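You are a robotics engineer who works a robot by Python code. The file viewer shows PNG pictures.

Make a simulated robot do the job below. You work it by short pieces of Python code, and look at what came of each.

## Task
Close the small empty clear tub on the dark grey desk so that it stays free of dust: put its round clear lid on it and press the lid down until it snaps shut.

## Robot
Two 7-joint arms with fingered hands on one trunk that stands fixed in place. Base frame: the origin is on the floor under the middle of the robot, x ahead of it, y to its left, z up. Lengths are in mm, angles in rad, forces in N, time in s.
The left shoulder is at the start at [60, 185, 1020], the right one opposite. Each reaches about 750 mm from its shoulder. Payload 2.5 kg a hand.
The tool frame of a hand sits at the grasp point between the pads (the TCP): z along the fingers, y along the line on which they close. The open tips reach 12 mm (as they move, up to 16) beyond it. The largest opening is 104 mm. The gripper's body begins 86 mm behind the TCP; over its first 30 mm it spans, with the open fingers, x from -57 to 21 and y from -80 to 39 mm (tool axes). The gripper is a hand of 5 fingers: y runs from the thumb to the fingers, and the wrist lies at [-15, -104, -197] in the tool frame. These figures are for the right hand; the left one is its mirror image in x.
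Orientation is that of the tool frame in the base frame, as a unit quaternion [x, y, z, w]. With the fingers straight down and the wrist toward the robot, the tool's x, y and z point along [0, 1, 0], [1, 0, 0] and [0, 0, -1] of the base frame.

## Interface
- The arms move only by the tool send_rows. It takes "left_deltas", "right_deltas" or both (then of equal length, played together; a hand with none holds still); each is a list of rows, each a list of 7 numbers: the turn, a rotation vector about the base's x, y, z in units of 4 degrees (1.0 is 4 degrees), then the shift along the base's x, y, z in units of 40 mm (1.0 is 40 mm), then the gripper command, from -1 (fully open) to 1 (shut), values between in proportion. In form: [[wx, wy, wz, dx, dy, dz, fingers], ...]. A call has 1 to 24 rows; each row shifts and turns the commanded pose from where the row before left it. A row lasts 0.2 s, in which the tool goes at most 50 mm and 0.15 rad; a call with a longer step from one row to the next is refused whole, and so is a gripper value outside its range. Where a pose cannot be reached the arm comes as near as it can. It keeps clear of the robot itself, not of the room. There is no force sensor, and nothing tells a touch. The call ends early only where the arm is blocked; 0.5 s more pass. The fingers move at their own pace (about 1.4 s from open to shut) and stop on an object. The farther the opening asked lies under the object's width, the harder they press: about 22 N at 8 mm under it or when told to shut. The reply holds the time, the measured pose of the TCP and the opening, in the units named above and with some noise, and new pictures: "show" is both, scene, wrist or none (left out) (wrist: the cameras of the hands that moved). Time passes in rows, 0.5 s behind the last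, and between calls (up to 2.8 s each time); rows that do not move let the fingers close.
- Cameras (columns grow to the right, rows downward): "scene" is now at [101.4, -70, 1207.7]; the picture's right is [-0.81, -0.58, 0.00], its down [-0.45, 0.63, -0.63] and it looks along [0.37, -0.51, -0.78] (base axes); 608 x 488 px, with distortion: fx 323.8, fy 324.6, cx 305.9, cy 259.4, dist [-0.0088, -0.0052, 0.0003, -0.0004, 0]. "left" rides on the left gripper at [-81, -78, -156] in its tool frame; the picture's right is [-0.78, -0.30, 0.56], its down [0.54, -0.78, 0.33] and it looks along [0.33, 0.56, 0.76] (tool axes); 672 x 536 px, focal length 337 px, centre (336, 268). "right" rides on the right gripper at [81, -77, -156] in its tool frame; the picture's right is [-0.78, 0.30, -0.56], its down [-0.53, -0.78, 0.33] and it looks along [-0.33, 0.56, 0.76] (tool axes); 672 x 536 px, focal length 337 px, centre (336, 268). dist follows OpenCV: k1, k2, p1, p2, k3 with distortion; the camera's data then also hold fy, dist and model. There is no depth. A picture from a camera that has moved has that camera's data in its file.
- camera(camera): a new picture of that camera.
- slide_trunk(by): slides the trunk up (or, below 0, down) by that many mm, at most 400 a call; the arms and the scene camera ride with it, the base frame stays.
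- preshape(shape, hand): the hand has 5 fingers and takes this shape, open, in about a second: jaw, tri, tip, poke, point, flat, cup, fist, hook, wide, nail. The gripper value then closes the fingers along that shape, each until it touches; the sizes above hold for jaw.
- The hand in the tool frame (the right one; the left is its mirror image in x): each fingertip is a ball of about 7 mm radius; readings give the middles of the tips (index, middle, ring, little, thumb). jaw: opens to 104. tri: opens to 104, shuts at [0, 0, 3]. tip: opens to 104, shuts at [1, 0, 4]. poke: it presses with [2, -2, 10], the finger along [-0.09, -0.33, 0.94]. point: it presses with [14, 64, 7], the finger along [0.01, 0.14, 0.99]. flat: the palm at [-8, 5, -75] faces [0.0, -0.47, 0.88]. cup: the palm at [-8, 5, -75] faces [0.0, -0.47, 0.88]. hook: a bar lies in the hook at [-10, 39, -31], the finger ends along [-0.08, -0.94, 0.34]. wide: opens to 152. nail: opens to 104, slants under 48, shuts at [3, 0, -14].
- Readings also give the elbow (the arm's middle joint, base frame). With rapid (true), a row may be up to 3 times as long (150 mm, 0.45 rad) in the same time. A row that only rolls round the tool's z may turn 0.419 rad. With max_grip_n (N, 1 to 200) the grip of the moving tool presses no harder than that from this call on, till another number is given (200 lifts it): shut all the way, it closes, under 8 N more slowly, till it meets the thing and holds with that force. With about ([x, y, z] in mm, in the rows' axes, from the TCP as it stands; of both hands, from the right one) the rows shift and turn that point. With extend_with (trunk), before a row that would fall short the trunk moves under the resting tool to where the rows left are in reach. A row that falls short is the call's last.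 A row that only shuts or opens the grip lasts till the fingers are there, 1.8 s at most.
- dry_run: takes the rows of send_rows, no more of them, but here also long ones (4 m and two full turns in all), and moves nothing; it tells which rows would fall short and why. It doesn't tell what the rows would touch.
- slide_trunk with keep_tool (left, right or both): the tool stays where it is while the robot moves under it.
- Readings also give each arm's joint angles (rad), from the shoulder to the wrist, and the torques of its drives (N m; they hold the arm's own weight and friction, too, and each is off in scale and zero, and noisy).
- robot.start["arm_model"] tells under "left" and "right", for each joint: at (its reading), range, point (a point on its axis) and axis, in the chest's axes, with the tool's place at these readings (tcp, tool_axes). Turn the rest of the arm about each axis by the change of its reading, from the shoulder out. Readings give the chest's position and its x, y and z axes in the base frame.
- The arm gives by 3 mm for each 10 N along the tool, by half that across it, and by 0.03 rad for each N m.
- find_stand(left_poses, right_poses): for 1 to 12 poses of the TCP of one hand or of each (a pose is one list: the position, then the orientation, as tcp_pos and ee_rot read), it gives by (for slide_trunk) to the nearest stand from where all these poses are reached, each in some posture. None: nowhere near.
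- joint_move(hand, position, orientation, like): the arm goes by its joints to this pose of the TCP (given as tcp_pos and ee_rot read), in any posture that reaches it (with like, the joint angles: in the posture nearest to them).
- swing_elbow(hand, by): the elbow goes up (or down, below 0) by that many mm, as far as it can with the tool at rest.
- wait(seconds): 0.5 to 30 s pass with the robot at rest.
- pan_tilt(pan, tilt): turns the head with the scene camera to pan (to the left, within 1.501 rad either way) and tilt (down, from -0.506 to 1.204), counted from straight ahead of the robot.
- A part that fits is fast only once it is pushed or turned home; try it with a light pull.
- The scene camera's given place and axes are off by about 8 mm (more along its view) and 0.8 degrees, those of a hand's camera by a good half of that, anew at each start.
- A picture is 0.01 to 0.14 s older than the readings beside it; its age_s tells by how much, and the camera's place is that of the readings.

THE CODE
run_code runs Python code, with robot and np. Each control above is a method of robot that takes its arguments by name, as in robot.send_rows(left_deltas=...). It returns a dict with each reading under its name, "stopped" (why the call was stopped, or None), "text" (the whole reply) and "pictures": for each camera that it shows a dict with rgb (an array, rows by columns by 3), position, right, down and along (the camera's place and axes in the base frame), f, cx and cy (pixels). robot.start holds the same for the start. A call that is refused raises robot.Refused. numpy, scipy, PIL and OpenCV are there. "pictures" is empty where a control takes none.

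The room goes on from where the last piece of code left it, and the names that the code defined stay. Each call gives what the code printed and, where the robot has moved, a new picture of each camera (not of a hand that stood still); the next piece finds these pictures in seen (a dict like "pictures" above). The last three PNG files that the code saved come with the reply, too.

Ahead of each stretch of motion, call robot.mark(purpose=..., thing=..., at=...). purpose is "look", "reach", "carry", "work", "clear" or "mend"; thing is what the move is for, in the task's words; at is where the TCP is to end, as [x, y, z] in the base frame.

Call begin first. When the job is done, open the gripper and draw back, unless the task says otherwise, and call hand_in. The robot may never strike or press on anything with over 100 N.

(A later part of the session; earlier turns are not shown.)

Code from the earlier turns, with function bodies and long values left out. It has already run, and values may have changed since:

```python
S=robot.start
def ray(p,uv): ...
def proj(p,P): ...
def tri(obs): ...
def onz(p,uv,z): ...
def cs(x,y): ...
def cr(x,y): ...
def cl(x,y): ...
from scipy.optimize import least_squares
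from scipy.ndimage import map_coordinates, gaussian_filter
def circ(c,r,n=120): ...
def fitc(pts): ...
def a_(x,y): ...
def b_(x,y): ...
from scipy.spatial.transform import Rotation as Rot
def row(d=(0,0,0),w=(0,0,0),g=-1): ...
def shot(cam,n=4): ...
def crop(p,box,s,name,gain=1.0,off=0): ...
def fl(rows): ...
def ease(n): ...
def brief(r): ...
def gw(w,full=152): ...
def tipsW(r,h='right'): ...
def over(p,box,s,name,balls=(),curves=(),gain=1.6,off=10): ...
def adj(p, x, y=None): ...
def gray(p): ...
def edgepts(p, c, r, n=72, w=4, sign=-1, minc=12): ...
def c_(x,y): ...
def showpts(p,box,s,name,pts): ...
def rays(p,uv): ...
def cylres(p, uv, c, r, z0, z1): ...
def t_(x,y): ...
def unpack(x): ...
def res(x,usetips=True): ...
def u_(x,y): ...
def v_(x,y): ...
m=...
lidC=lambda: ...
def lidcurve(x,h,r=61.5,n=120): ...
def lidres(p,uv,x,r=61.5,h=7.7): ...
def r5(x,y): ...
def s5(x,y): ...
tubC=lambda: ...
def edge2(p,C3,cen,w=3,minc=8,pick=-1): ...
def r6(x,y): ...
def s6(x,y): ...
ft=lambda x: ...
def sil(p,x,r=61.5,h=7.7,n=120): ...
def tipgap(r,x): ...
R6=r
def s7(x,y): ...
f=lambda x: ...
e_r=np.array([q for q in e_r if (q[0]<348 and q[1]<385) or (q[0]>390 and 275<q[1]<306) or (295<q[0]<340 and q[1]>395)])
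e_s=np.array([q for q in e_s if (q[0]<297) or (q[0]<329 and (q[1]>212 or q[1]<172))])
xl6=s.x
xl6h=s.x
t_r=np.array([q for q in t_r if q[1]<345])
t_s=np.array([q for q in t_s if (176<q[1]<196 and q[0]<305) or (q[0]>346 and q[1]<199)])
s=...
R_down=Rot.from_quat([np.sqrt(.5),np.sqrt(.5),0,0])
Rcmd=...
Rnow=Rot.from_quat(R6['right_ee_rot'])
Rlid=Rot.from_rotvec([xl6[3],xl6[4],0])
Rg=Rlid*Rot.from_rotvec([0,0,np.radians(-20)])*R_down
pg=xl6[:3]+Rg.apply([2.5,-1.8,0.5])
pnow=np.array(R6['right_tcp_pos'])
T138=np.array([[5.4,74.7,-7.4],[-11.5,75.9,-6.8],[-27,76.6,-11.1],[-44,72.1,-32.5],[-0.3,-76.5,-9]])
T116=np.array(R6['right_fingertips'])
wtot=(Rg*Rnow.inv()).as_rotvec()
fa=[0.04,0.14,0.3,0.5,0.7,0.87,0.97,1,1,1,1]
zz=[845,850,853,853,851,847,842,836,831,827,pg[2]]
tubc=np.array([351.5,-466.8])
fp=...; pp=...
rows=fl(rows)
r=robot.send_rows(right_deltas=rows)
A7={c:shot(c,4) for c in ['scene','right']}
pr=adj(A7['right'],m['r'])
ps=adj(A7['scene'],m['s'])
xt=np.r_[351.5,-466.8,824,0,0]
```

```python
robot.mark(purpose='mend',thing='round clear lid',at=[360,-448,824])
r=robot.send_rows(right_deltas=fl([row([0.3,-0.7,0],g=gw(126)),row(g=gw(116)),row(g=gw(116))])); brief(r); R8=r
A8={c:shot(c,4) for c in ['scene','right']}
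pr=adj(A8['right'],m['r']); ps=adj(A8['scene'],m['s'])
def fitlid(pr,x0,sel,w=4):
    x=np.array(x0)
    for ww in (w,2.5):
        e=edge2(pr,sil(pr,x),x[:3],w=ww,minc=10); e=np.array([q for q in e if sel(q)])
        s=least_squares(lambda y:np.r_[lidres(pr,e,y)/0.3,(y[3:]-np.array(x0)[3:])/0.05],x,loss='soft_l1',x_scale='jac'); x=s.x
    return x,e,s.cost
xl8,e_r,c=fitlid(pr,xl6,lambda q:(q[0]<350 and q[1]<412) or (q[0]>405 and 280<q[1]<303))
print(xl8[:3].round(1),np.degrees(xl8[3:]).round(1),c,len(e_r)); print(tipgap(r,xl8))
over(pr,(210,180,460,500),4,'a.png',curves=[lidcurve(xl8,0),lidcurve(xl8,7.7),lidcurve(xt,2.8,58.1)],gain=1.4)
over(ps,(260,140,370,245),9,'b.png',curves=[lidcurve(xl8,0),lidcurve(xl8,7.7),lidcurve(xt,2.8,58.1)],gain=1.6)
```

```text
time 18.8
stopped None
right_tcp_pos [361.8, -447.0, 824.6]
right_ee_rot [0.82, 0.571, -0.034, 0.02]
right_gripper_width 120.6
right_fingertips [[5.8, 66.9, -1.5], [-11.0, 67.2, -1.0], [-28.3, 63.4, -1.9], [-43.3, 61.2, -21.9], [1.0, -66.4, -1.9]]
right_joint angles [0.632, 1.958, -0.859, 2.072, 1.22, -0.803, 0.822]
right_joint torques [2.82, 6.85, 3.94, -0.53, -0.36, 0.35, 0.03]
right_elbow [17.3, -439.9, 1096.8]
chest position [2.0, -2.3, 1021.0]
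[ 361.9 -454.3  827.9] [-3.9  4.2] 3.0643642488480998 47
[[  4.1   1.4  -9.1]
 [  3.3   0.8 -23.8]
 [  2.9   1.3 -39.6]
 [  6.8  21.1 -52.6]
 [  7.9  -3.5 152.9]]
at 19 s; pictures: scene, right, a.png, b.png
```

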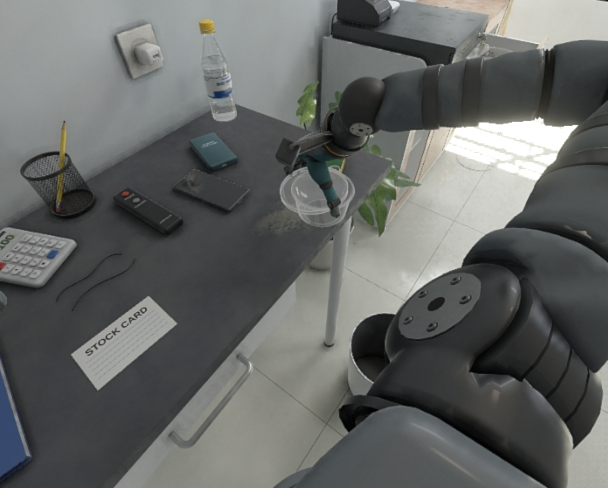

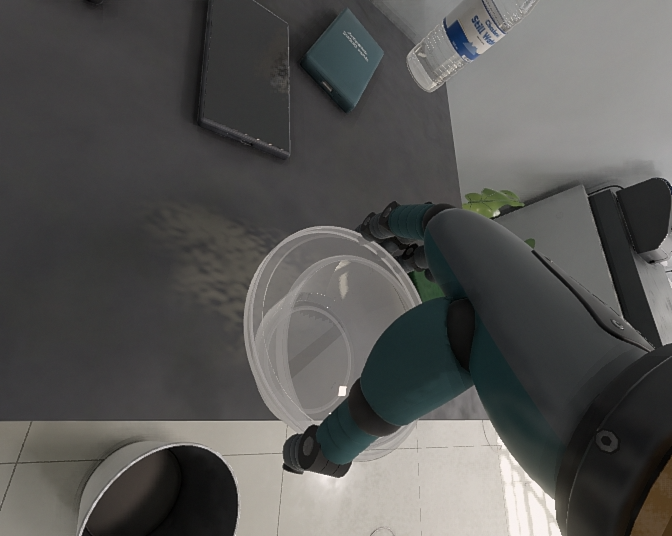

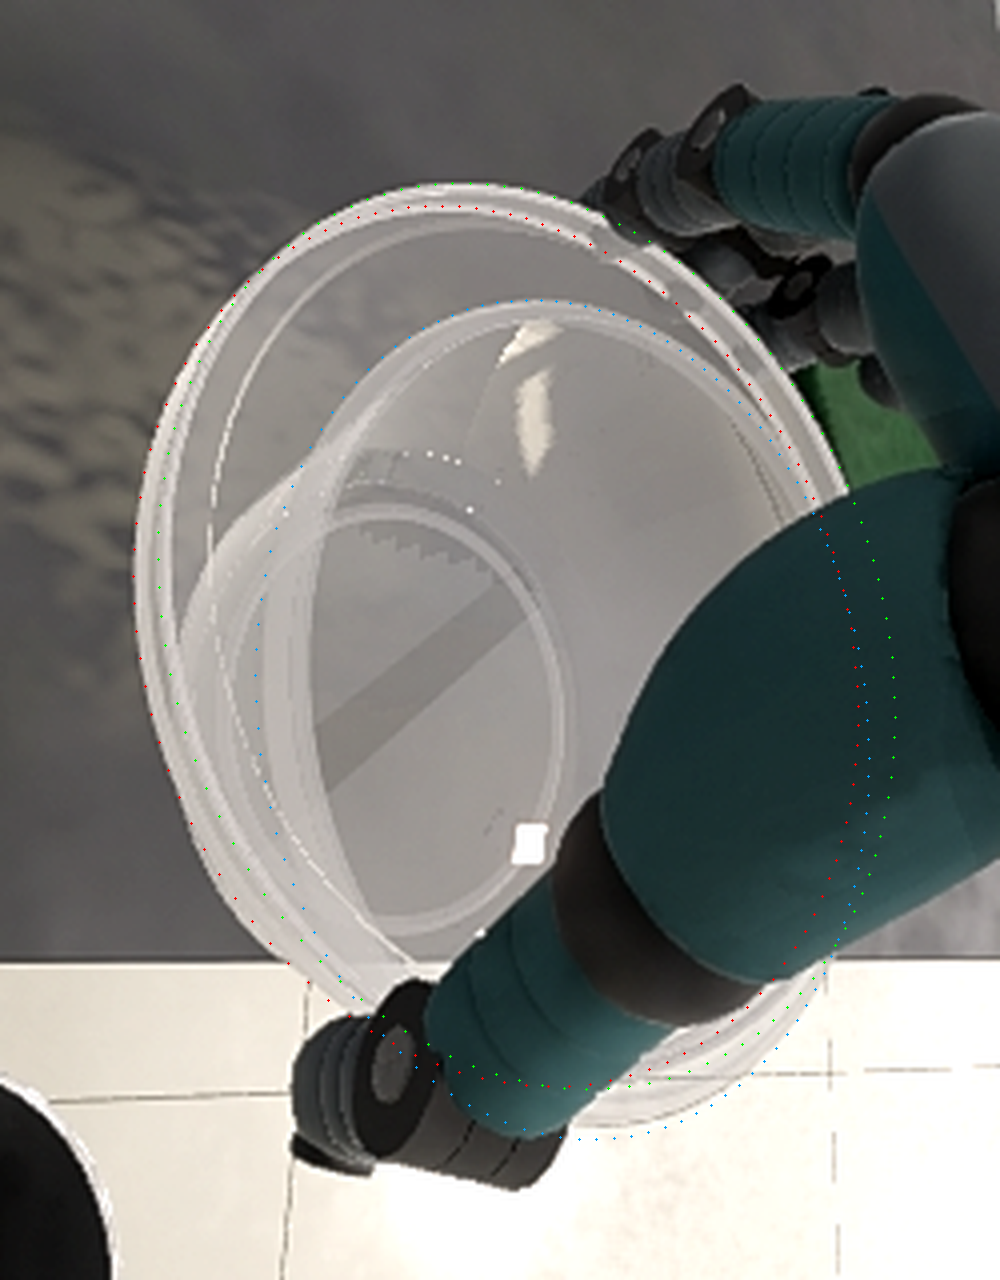

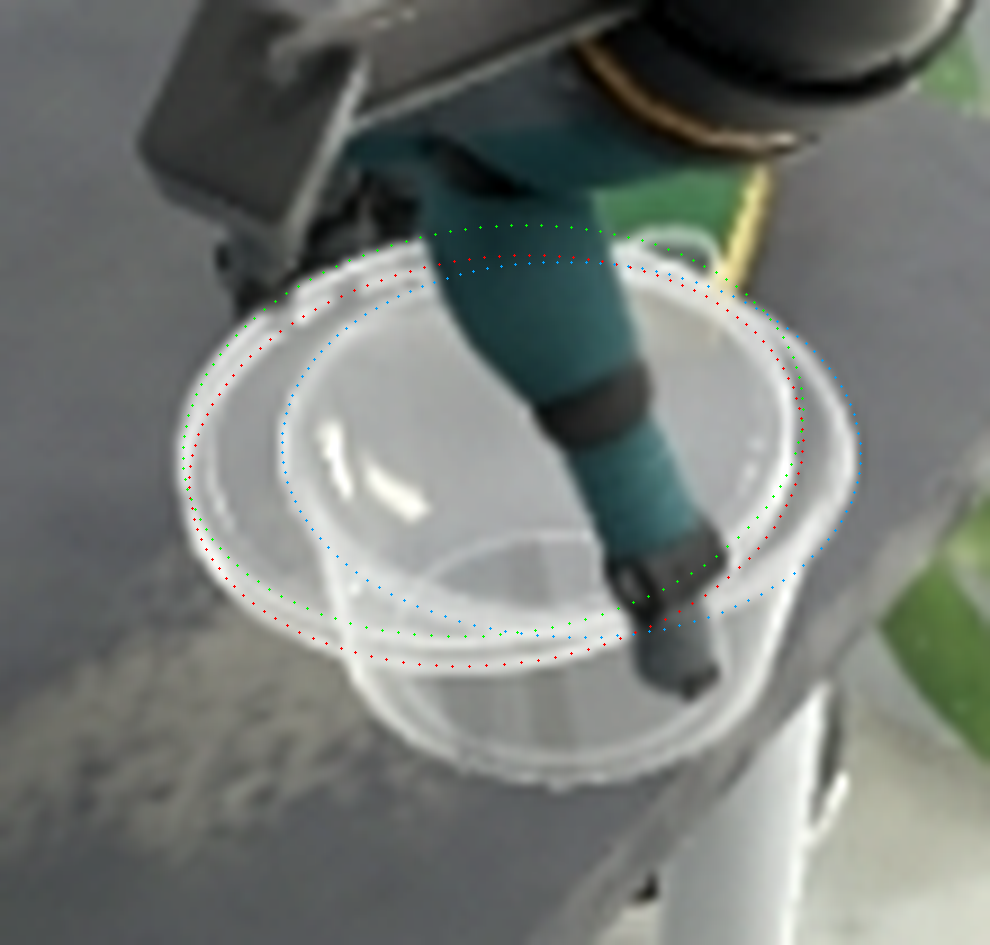

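```python
e_s=edge2(ps,sil(ps,xl8),xl8[:3],w=2,minc=6)
e_s=np.array([q for q in e_s if (q[0]<297 and q[1]>178) or (301<q[0]<324 and q[1]>210) or (q[0]>344 and 183<q[1]<194)])
e_r=np.array([q for q in e_r if not (q[0]<300 and q[1]>385)])
s=least_squares(lambda x: np.r_[lidres(pr,e_r,x)/0.3,lidres(ps,e_s,x)/0.9],xl8,loss='soft_l1',x_scale='jac'); xl8b=s.x
print('lid both',s.x[:3].round(1),np.degrees(s.x[3:]).round(1),s.cost)
s=least_squares(lambda x: lidres(pr,e_r,x)/0.3,xl8,loss='soft_l1',x_scale='jac'); print('lid hand',s.x[:3].round(1),np.degrees(s.x[3:]).round(1),s.cost)
s=least_squares(lambda x: lidres(ps,e_s,x)/0.3,xl8,loss='soft_l1',x_scale='jac'); print('lid scene',s.x[:3].round(1),np.degrees(s.x[3:]).round(1),s.cost)
t_r=edge2(pr,sil(pr,xt,58.1,2.8),xt[:3],w=3,minc=3)
t_r=np.array([q for q in t_r if (q[1]<288 and q[0]<392) or (q[1]>440 and q[0]>355) or (q[0]<280 and 325<q[1]<355)])
t_s=edge2(ps,sil(ps,xt,58.1,2.8),xt[:3],w=2,minc=4)
t_s=np.array([q for q in t_s if (176<q[1]<196 and q[0]<305) or (q[0]>349 and 180<q[1]<199)])
for nm,ff in [('hand',lambda x:lidres(pr,t_r,np.r_[x,0,0],58.1,2.8)),('scene',lambda x:lidres(ps,t_s,np.r_[x,0,0],58.1,2.8))]:
    s=least_squares(ff,xt[:3],loss='soft_l1',f_scale=0.4); s2=least_squares(lambda y:ff(np.r_[y,824]),xt[:2],loss='soft_l1',f_scale=0.4); print('tub',nm,s.x.round(1),s2.x.round(1),s.cost)
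showpts(pr,(210,200,450,480),4,'a.png',np.r_[e_r,t_r]); showpts(ps,(265,140,370,240),9,'b.png',np.r_[e_s,t_s])
```

```text
lid both [ 363.8 -456.   824.6] [-5.2  3.6] 17.640684265328037
lid hand [ 362.2 -454.7  827.2] [-4.2  4.1] 1.7259663470372022
lid scene [ 363.7 -454.3  825.5] [-4.2  3.3] 7.663969696434749
tub hand [ 352.1 -468.3  824.1] [ 352.2 -468.4] 1.9303166428683458
tub scene [ 353.9 -468.4  822.2] [ 352.6 -466.5] 1.3904339938145633
at 19 s; pictures: a.png, b.png
```

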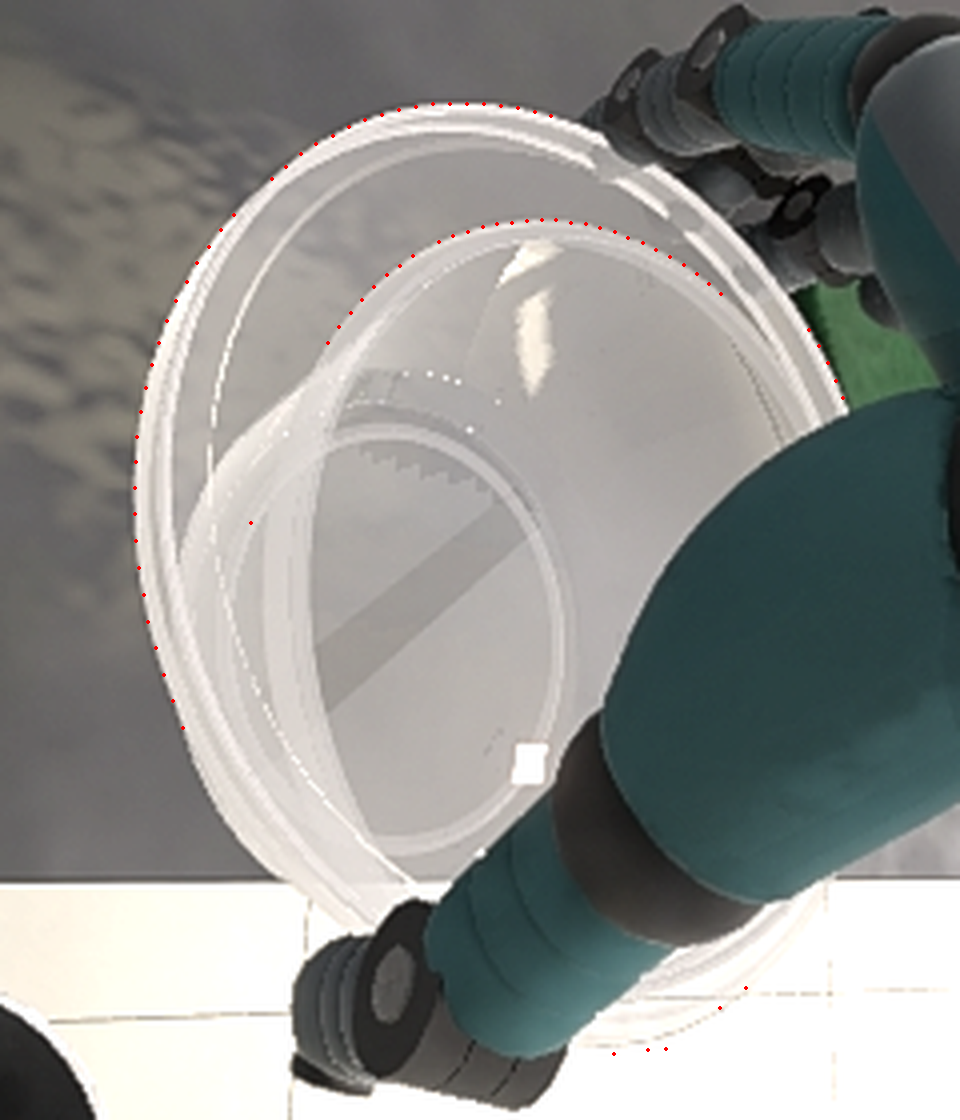

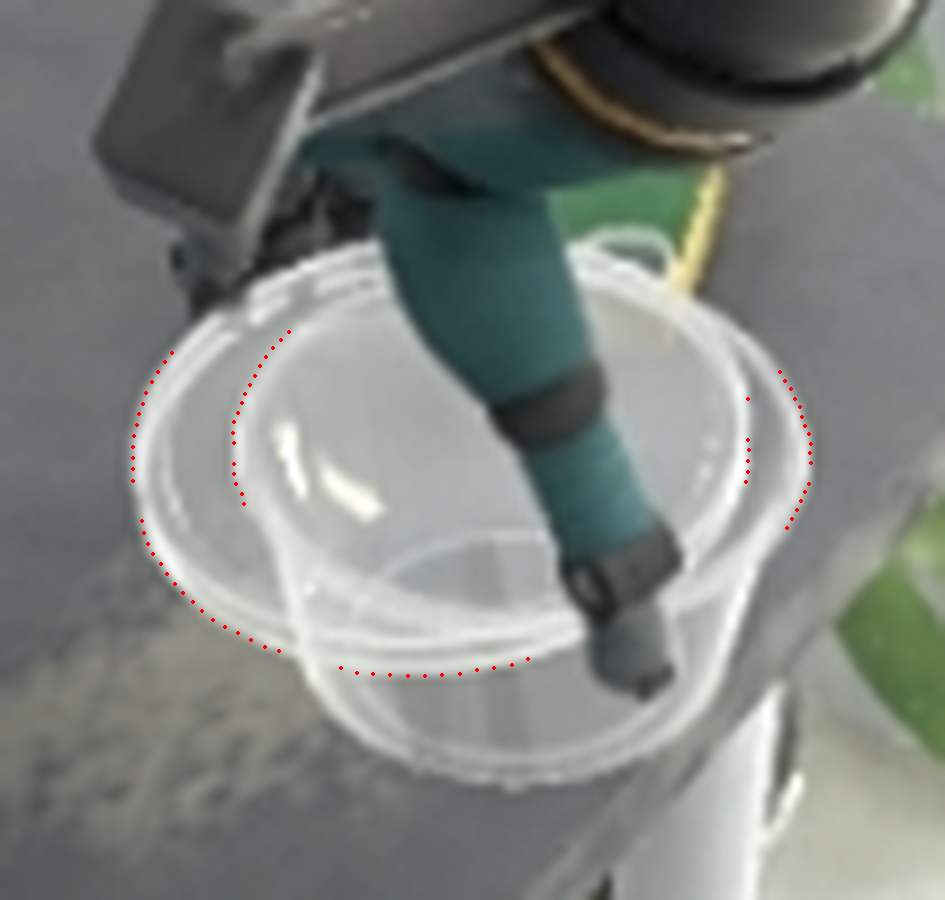

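```python
c0=np.array([362.7,-454.6,826.5]); tcp=np.array([361.2,-447.6,824.4])
w=np.radians([4.2,-3.7,0]); rows=[]; pp=tcp; fp=0
for a,b,z in [(0.15,0,3),(0.6,0.1,6.5),(0.95,0.4,7.5),(1,0.78,7),(1,1,5)]:
    pn=c0+[-10.2*b,-13.5*b,z]+Rot.from_rotvec(w*a).apply(tcp-c0)
    rows.append(row(pn-pp,w*(a-fp),g=gw(116))); pp=pn; fp=a
robot.mark(purpose='mend',thing='round clear lid',at=[float(x) for x in pp.round()])
r=robot.send_rows(right_deltas=fl(rows)); brief(r); R9=r
A9={c:shot(c,4) for c in ['scene','right']}
pr=adj(A9['right'],m['r']); ps=adj(A9['scene'],m['s'])
xl9,e_r,c=fitlid(pr,np.r_[352.2,-468.2,831.5,0,0],lambda q:(q[0]<350 and q[1]<345) or (q[0]>405 and 280<q[1]<303))
print(xl9[:3].round(1),np.degrees(xl9[3:]).round(1),c,len(e_r)); print(tipgap(r,xl9))
xt=np.r_[352.2,-468.2,824,0,0]
over(pr,(210,180,460,500),4,'a.png',curves=[lidcurve(xl9,0),lidcurve(xl9,7.7),lidcurve(xt,2.8,58.1)],gain=1.4)
over(ps,(270,140,370,240),10,'b.png',curves=[lidcurve(xl9,0),lidcurve(xl9,7.7),lidcurve(xt,2.8,58.1)],gain=1.6)
```

```text
time 20.3
stopped None
right_tcp_pos [349.9, -463.6, 828.6]
right_ee_rot [0.821, 0.571, 0.011, 0.01]
right_gripper_width 120.5
right_fingertips [[7.0, 67.2, -2.2], [-11.0, 67.2, -1.0], [-26.7, 64.1, -2.7], [-43.6, 60.8, -21.2], [-0.2, -65.8, -2.2]]
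right_joint angles [0.684, 2.058, -0.991, 2.037, 1.374, -0.604, 0.695]
right_joint torques [2.02, 6.57, 4.69, -1.05, -0.37, 0.6, 0.07]
right_elbow [-0.7, -433.3, 1111.2]
chest position [2.0, -2.5, 1021.0]
[ 349.3 -468.4  830.5] [-0.8  0.5] 2.958499054536266 35
[[  5.5   2.7 -10.3]
 [  4.8   1.1 -25.8]
 [  5.1   2.4 -39.7]
 [  9.4  20.4 -54.1]
 [  5.6  -1.7 155.7]]
at 20 s; pictures: scene, right, a.png, b.png
```

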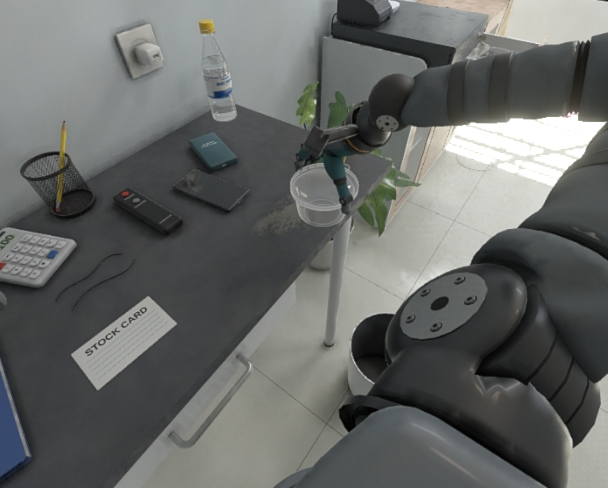

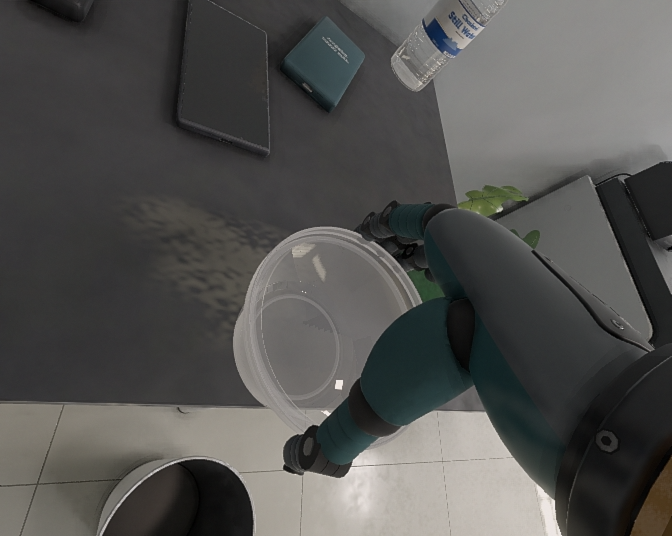

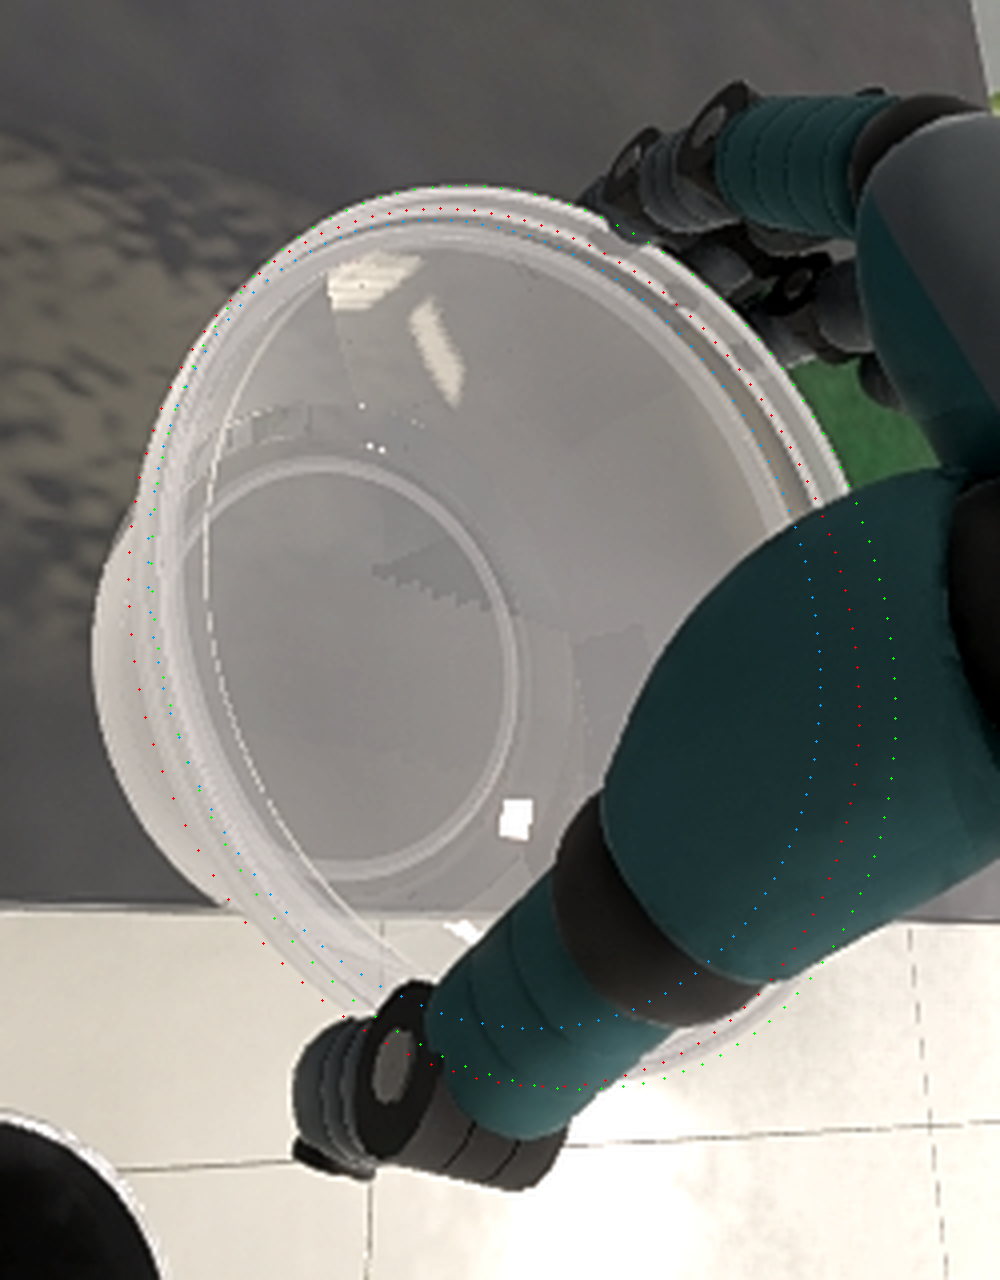

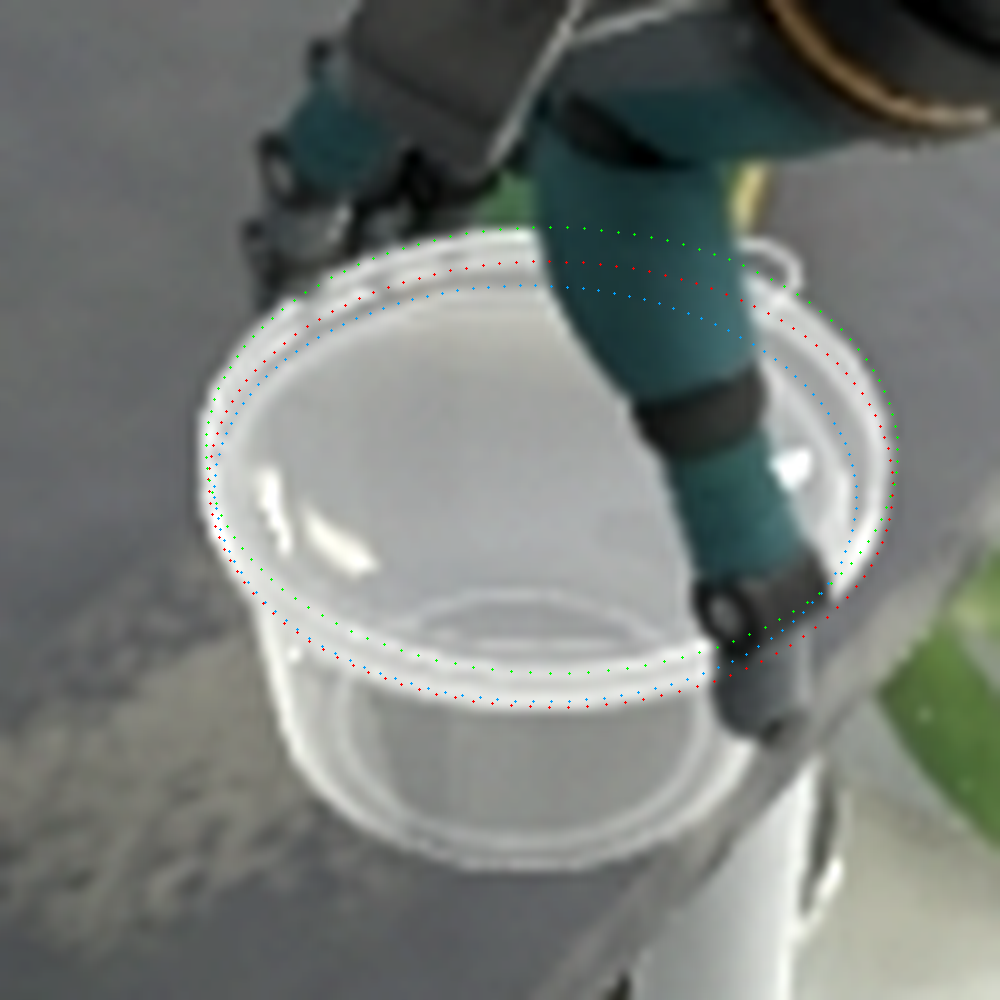

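```python
e_s=edge2(ps,sil(ps,xl9),xl9[:3],w=2,minc=6)
e_s=np.array([q for q in e_s if (q[0]<294 and q[1]>176) or (310<q[0]<323 and q[1]<170) or (q[0]>352 and 172<q[1]<196)])
e_r2=edge2(pr,sil(pr,xl9),xl9[:3],w=2.5,minc=5)
e_r2=np.array([q for q in e_r2 if (q[0]<350 and q[1]<298) or (q[0]>405 and 280<q[1]<303) or (q[1]>428 and 368<q[0]<402)])
s=least_squares(lambda x: np.r_[lidres(pr,e_r2,x)/0.3,lidres(ps,e_s,x)/0.9],xl9,loss='soft_l1',x_scale='jac')
print('lid both',s.x[:3].round(1),np.degrees(s.x[3:]).round(1),s.cost)
s=least_squares(lambda x: lidres(pr,e_r2,x)/0.3,xl9,loss='soft_l1',x_scale='jac'); print('lid hand',s.x[:3].round(1),np.degrees(s.x[3:]).round(1),s.cost)
s=least_squares(lambda x: lidres(ps,e_s,np.r_[x,830.5,xl9[3:]])/0.3,xl9[:2],loss='soft_l1',x_scale='jac'); print('lid scene',s.x.round(1),s.cost)
# lid pose carried over rigidly from the previous picture
def cam(p): return p['position'],np.stack([p['right'],p['down'],p['along']],1)
p8,B8=cam(adj(A8['right'],m['r'])); p9,B9=cam(pr)
print('rigid',(p9+B9@B8.T@(np.array([362.2,-454.7,827.2])-p8)).round(1),np.degrees((Rot.from_matrix(B9@B8.T)*Rot.from_rotvec(np.radians([-4.2,4.1,0]))).as_rotvec()).round(1))
# tub by its foot ring, as a change from the previous pictures
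def ringpts(p,c,r,sel,w=4):
    gi=gaussian_filter(gray(p),0.8); C=proj(p,circ(c,r,90)); c0=proj(p,c)[0]; out=[]; s=np.arange(-w,w+.01,0.1)
    for a in C:
        if not sel(a): continue
        n=(a-c0)/np.linalg.norm(a-c0); pts=a+np.outer(s,n); v=map_coordinates(gi,[pts[:,1],pts[:,0]],order=3); v=v-np.linspace(v[0],v[-1],len(v)); i=np.argmax(v)
        if v[i]>3: out.append(pts[i])
    return np.array(out)
def foot(p,pts,r=35.2,z=770.5):
    s=least_squares(lambda c:cylres(p,pts,c,r,z,z),[352,-468],loss='soft_l1',f_scale=0.3); return s.x.round(1),round(s.cost,1),len(pts)
pr8=adj(A8['right'],m['r']); ps8=adj(A8['scene'],m['s'])
f8=ringpts(pr8,[352.5,-468.5,770.5],35.2,lambda a:a[0]>297 and not(a[0]>325 and a[1]>400)); f9=ringpts(pr,[352.5,-468.5,770.5],35.2,lambda a:a[0]>268 and not (a[0]<298 and a[1]>380))
print('foot hand',foot(pr8,f8),foot(pr,f9))
print('foot scene',foot(ps8,ringpts(ps8,[352.5,-467,770.5],35.2,lambda a:a[1]>215 and a[0]<334 or a[1]<203,2)),foot(ps,ringpts(ps,[352.5,-467,770.5],35.2,lambda a:a[1]>215 and a[0]<334 or a[1]<203,2)))
showpts(pr,(210,200,450,480),4,'a.png',np.r_[e_r2,f9]); showpts(ps,(265,140,370,240),9,'b.png',e_s)
```

```text
lid both [ 351.6 -470.1  827.4] [-2.   0.4] 7.606673351467929
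lid hand [ 350.4 -469.2  829.3] [-1.2  1. ] 1.1585225961270473
lid scene [ 350.4 -467.5] 13.338939154836599
rigid [ 349.7 -468.7  830.6] [-0.1  0.6  0. ]
foot hand (array([ 352.2, -469.1]), np.float64(2.4), 51) (array([ 351.4, -467.8]), np.float64(0.9), 56)
foot scene (array([ 352.6, -466.9]), np.float64(2.9), 44) (array([ 352.4, -466.9]), np.float64(2.3), 52)
at 20 s; pictures: a.png, b.png
```

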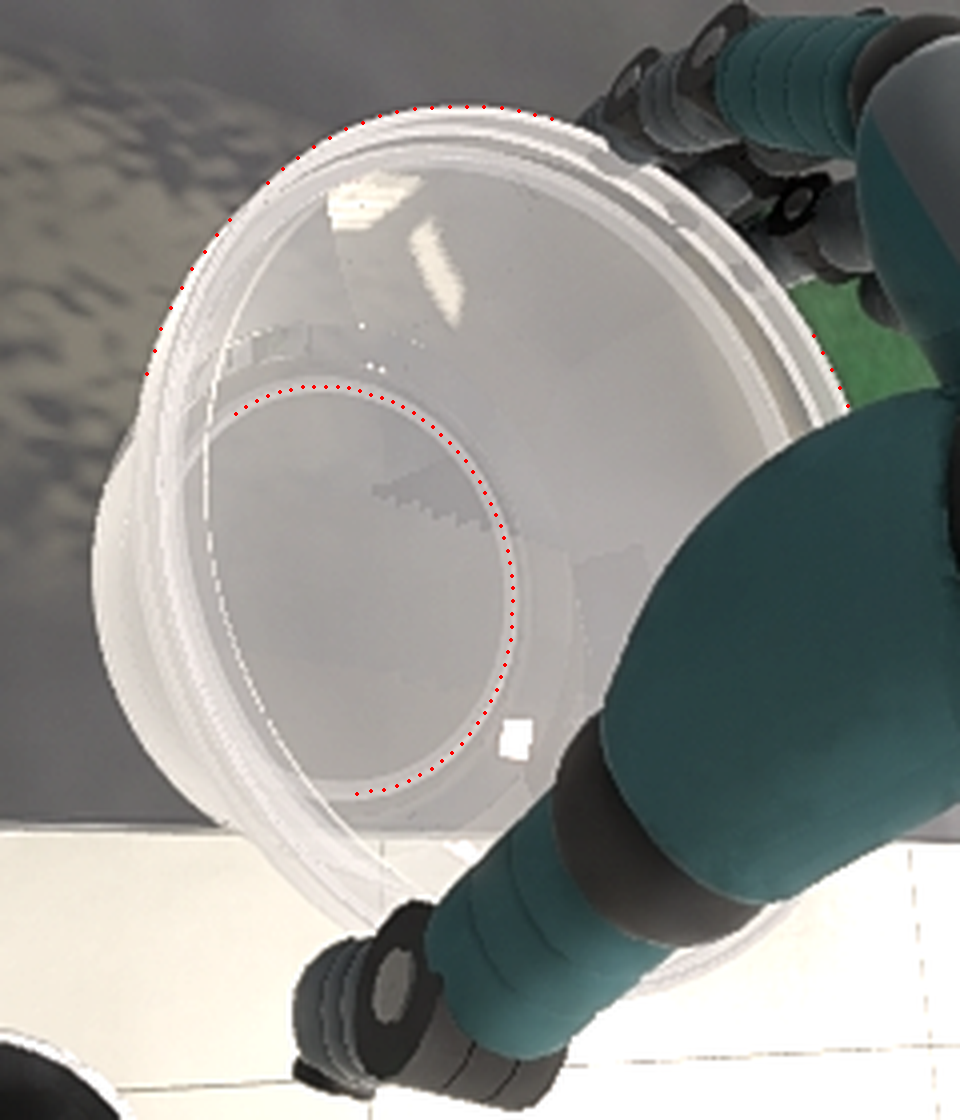

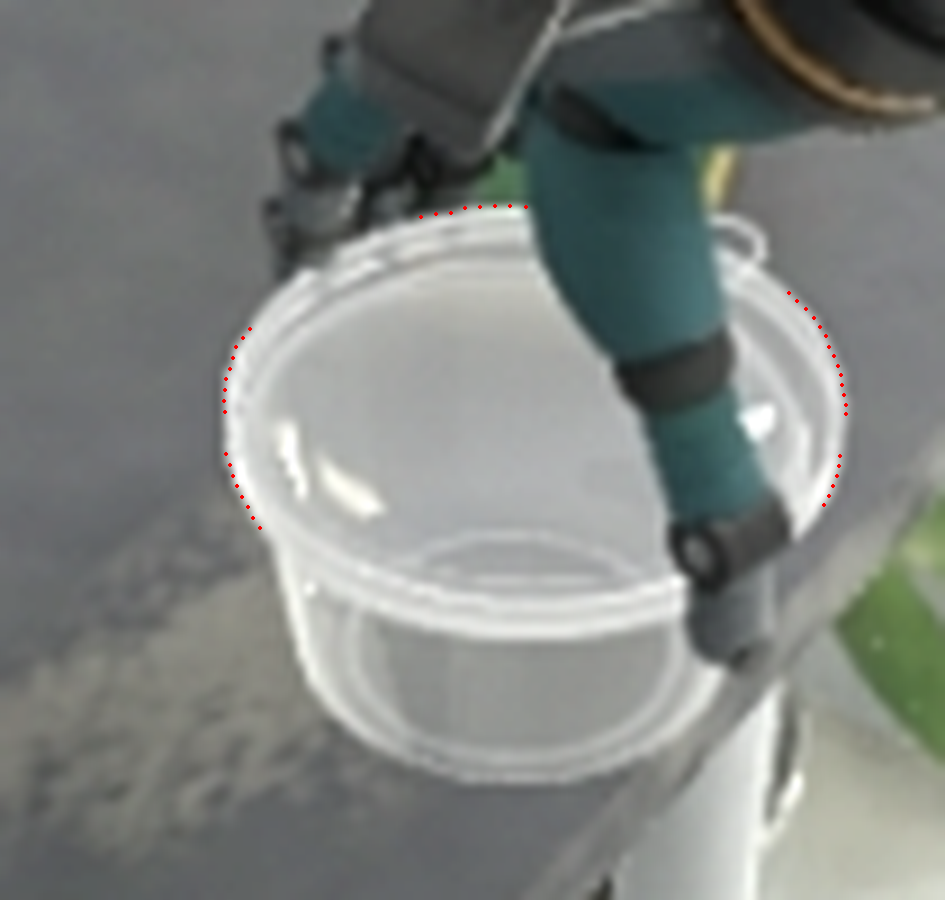

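```python
robot.mark(purpose='carry',thing='round clear lid',at=[351.5,-462,821.5])
w=np.radians([0.7,-0.6,0])
rows=[row([1.7,1.3,-0.5],w,g=gw(116)),row([0,0,-2],g=gw(116)),row([0,0,-2.5],g=gw(116)),row([0,0,-2.5],g=gw(116))]
r=robot.send_rows(right_deltas=fl(rows)); brief(r); R10=r
A10={c:shot(c,4) for c in ['scene','right']}
pr=adj(A10['right'],m['r']); ps=adj(A10['scene'],m['s'])
xl10,e_r,c=fitlid(pr,np.r_[351.5,-467.5,823,0,0],lambda q:(q[0]<350 and q[1]<300) or (q[0]>405 and 280<q[1]<303))
print(xl10[:3].round(1),np.degrees(xl10[3:]).round(1),c,len(e_r)); print(tipgap(r,xl10))
print('foot hand',foot(pr,ringpts(pr,[352.5,-468.5,770.5],35.2,lambda a:a[0]>272 and not (a[0]<302 and a[1]>380))))
print('foot scene',foot(ps,ringpts(ps,[352.5,-467,770.5],35.2,lambda a:a[1]>217 and a[0]<334 or a[1]<202,2)))
crop(pr,(210,180,460,500),4,'a.png',1.6,30)
crop(ps,(270,140,370,240),10,'b.png',1.6,30)
```

```text
time 21.5
stopped None
right_tcp_pos [352.1, -461.0, 822.2]
right_ee_rot [0.82, 0.571, 0.019, 0.007]
right_gripper_width 120.5
right_fingertips [[5.7, 66.9, -2.2], [-11.0, 67.2, -1.0], [-26.7, 64.1, -2.7], [-43.6, 60.8, -21.2], [0.4, -66.9, -1.9]]
right_joint angles [0.682, 2.042, -1.009, 2.033, 1.349, -0.581, 0.716]
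right_joint torques [1.98, 6.41, 4.53, -1.04, -0.18, 0.55, -0.02]
right_elbow [3.9, -435.1, 1111.6]
chest position [1.9, -2.4, 1021.1]
[ 353.7 -468.4  822.3] [-0.9 -0. ] 1.229286740206477 33
[[  2.3   4.3  -9.6]
 [  1.7   2.5 -24.6]
 [  1.8   3.5 -39.2]
 [  6.3  21.2 -54.5]
 [  9.8   0.1 154.3]]
foot hand (array([ 352.2, -468.5]), np.float64(1.6), 57)
foot scene (array([ 352.8, -467.1]), np.float64(1.9), 47)
at 22 s; pictures: scene, right, a.png, b.png
```

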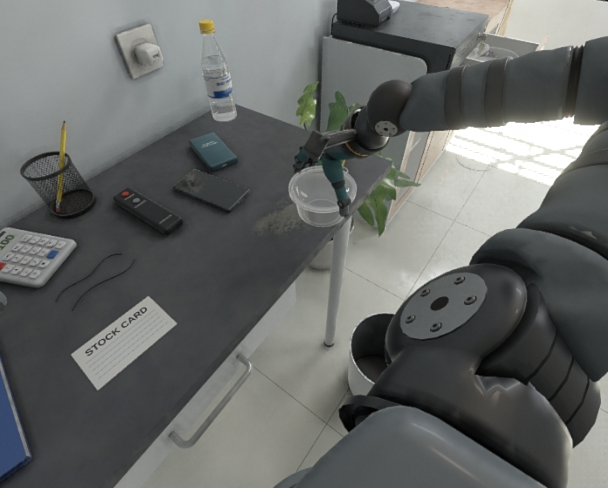

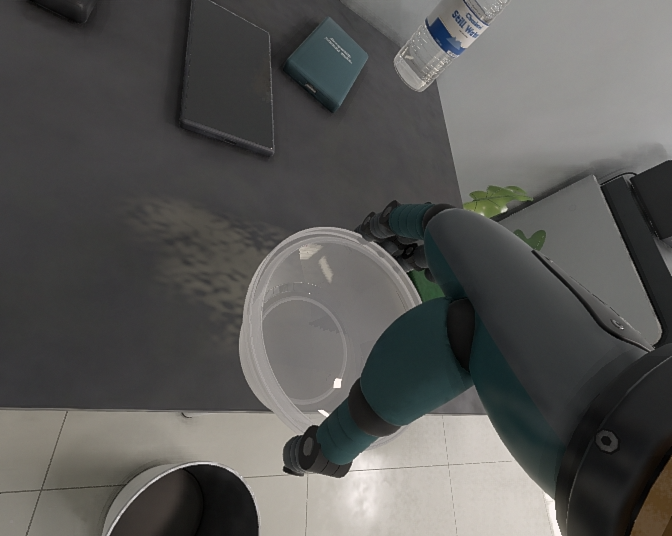

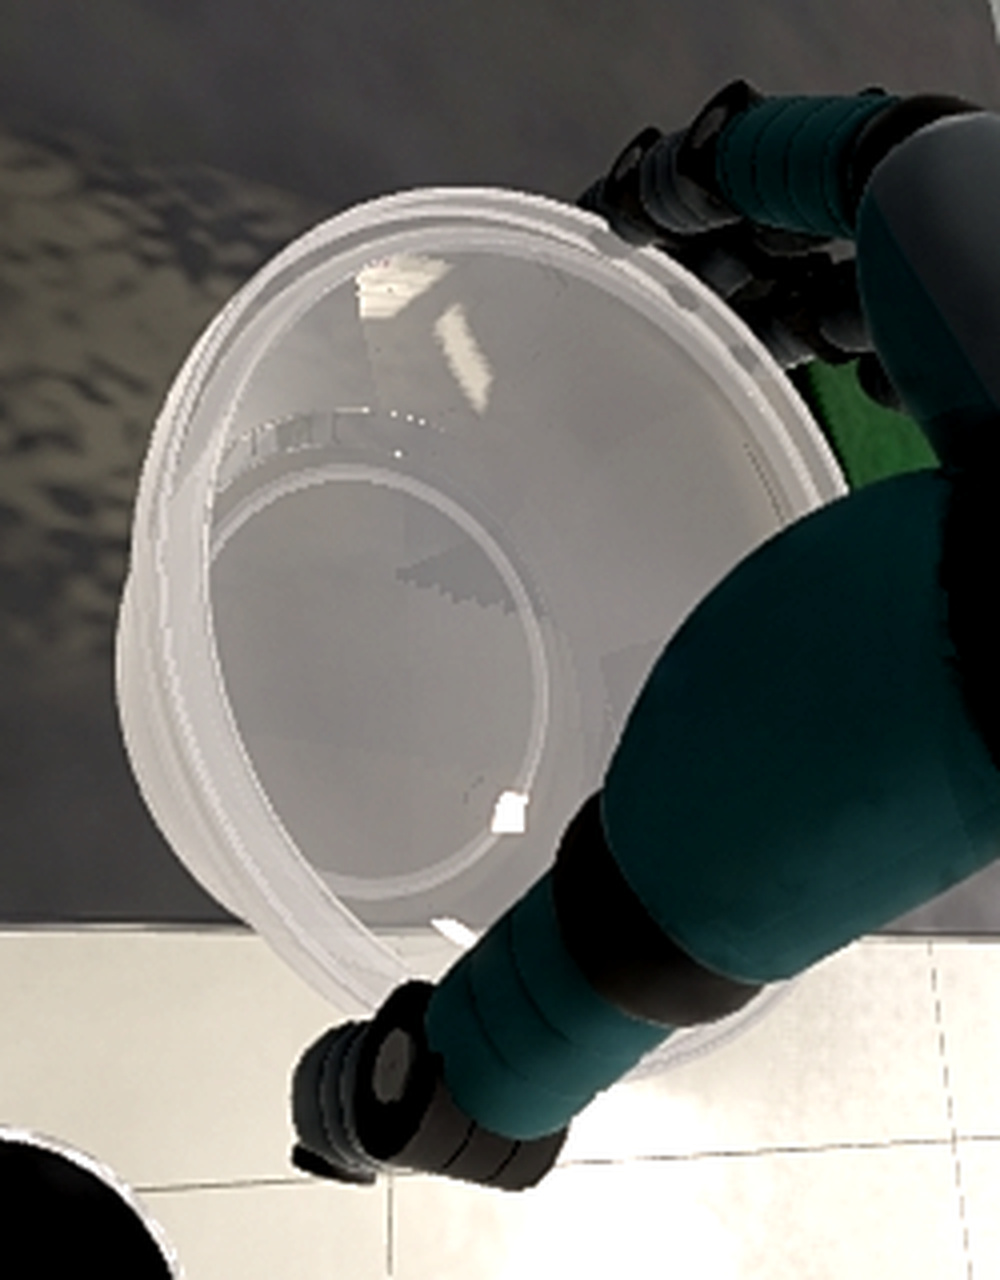

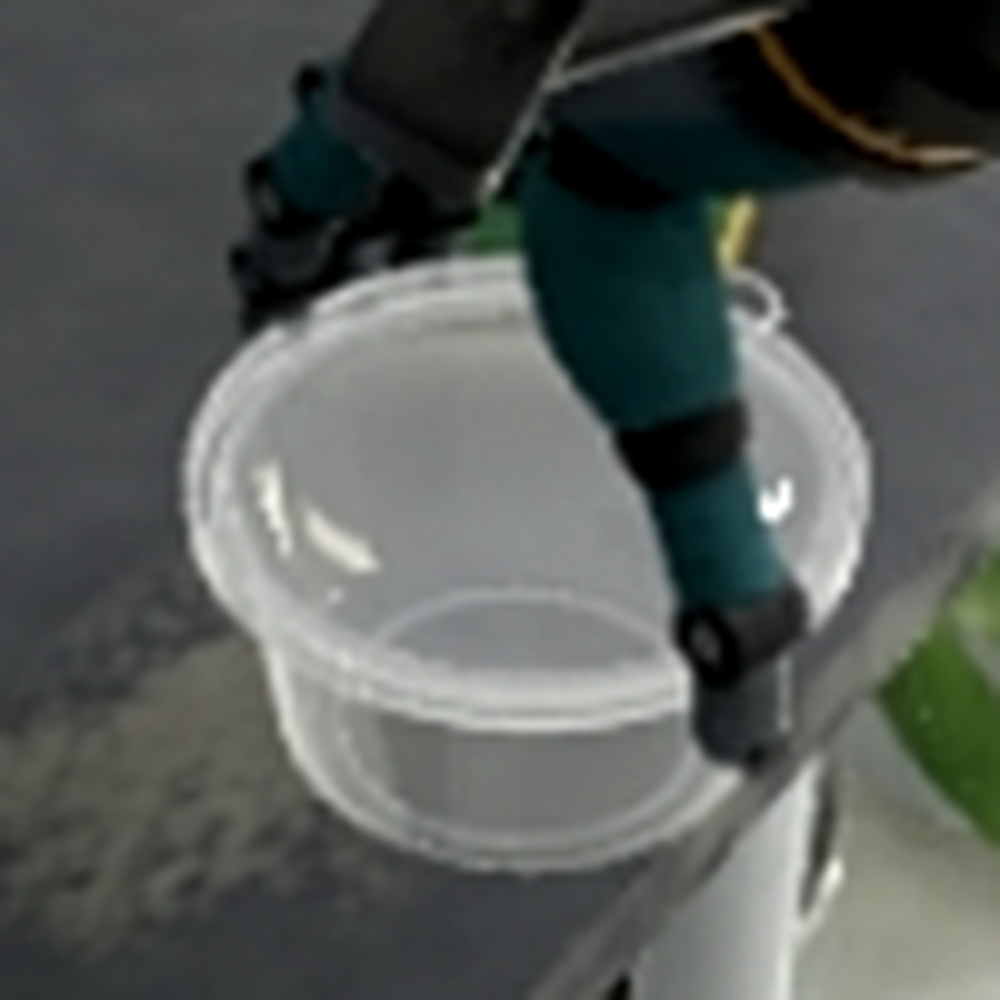

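```python
Rnow=Rot.from_quat(R10['right_ee_rot']); Rt=Rot.from_rotvec([0,0,np.radians(-20.3)])*R_down
w=(Rt*Rnow.inv()).as_rotvec(); print(np.degrees(w))
robot.mark(purpose='clear',thing='round clear lid',at=[352,-462,850])
rows=[row(g=gw(138)),row([0,0,6],g=gw(138)),row([0,0,12],w*0.3,g=gw(138)),row([0.3,-1.5,10],w*0.4,g=gw(138))]
rows+=[row([0.3,-1.5,3],w*0.3,g=1),row(g=1)]
r=robot.send_rows(right_deltas=fl(rows)); brief(r); R11=r
A11={c:shot(c,6) for c in ['scene','right']}
pr=adj(A11['right'],m['r']); ps=adj(A11['scene'],m['s'])
print(tipsW(r).round(1))
crop(pr,(190,220,430,490),4,'a.png',1.6,30)
crop(ps,(270,140,370,240),10,'b.png',1.6,30)
```

```text
[-0.58623925  2.24656553 -0.00218884]
time 24.0
stopped None
right_tcp_pos [352.7, -461.8, 852.1]
right_ee_rot [0.821, 0.571, -0.001, 0.0]
right_gripper_width 120.3
right_fingertips [[5.9, 66.5, -1.4], [-11.0, 63.6, 0.6], [-27.8, 63.6, -1.5], [-43.8, 61.0, -21.7], [-0.2, -70.4, -4.1]]
right_joint angles [0.677, 2.056, -0.88, 2.007, 1.491, -0.724, 0.611]
right_joint torques [2.66, 6.98, 4.42, -1.05, -0.35, 0.73, 0.05]
right_elbow [-1.0, -428.9, 1114.4]
chest position [2.0, -2.5, 1021.0]
[[ 417.1 -479.4  853.4]
 [ 408.5 -494.2  851.4]
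 [ 402.7 -510.   853.6]
 [ 394.7 -524.1  873.8]
 [ 286.6 -437.5  856.3]]
at 28 s; pictures: scene, right, a.png, b.png
```

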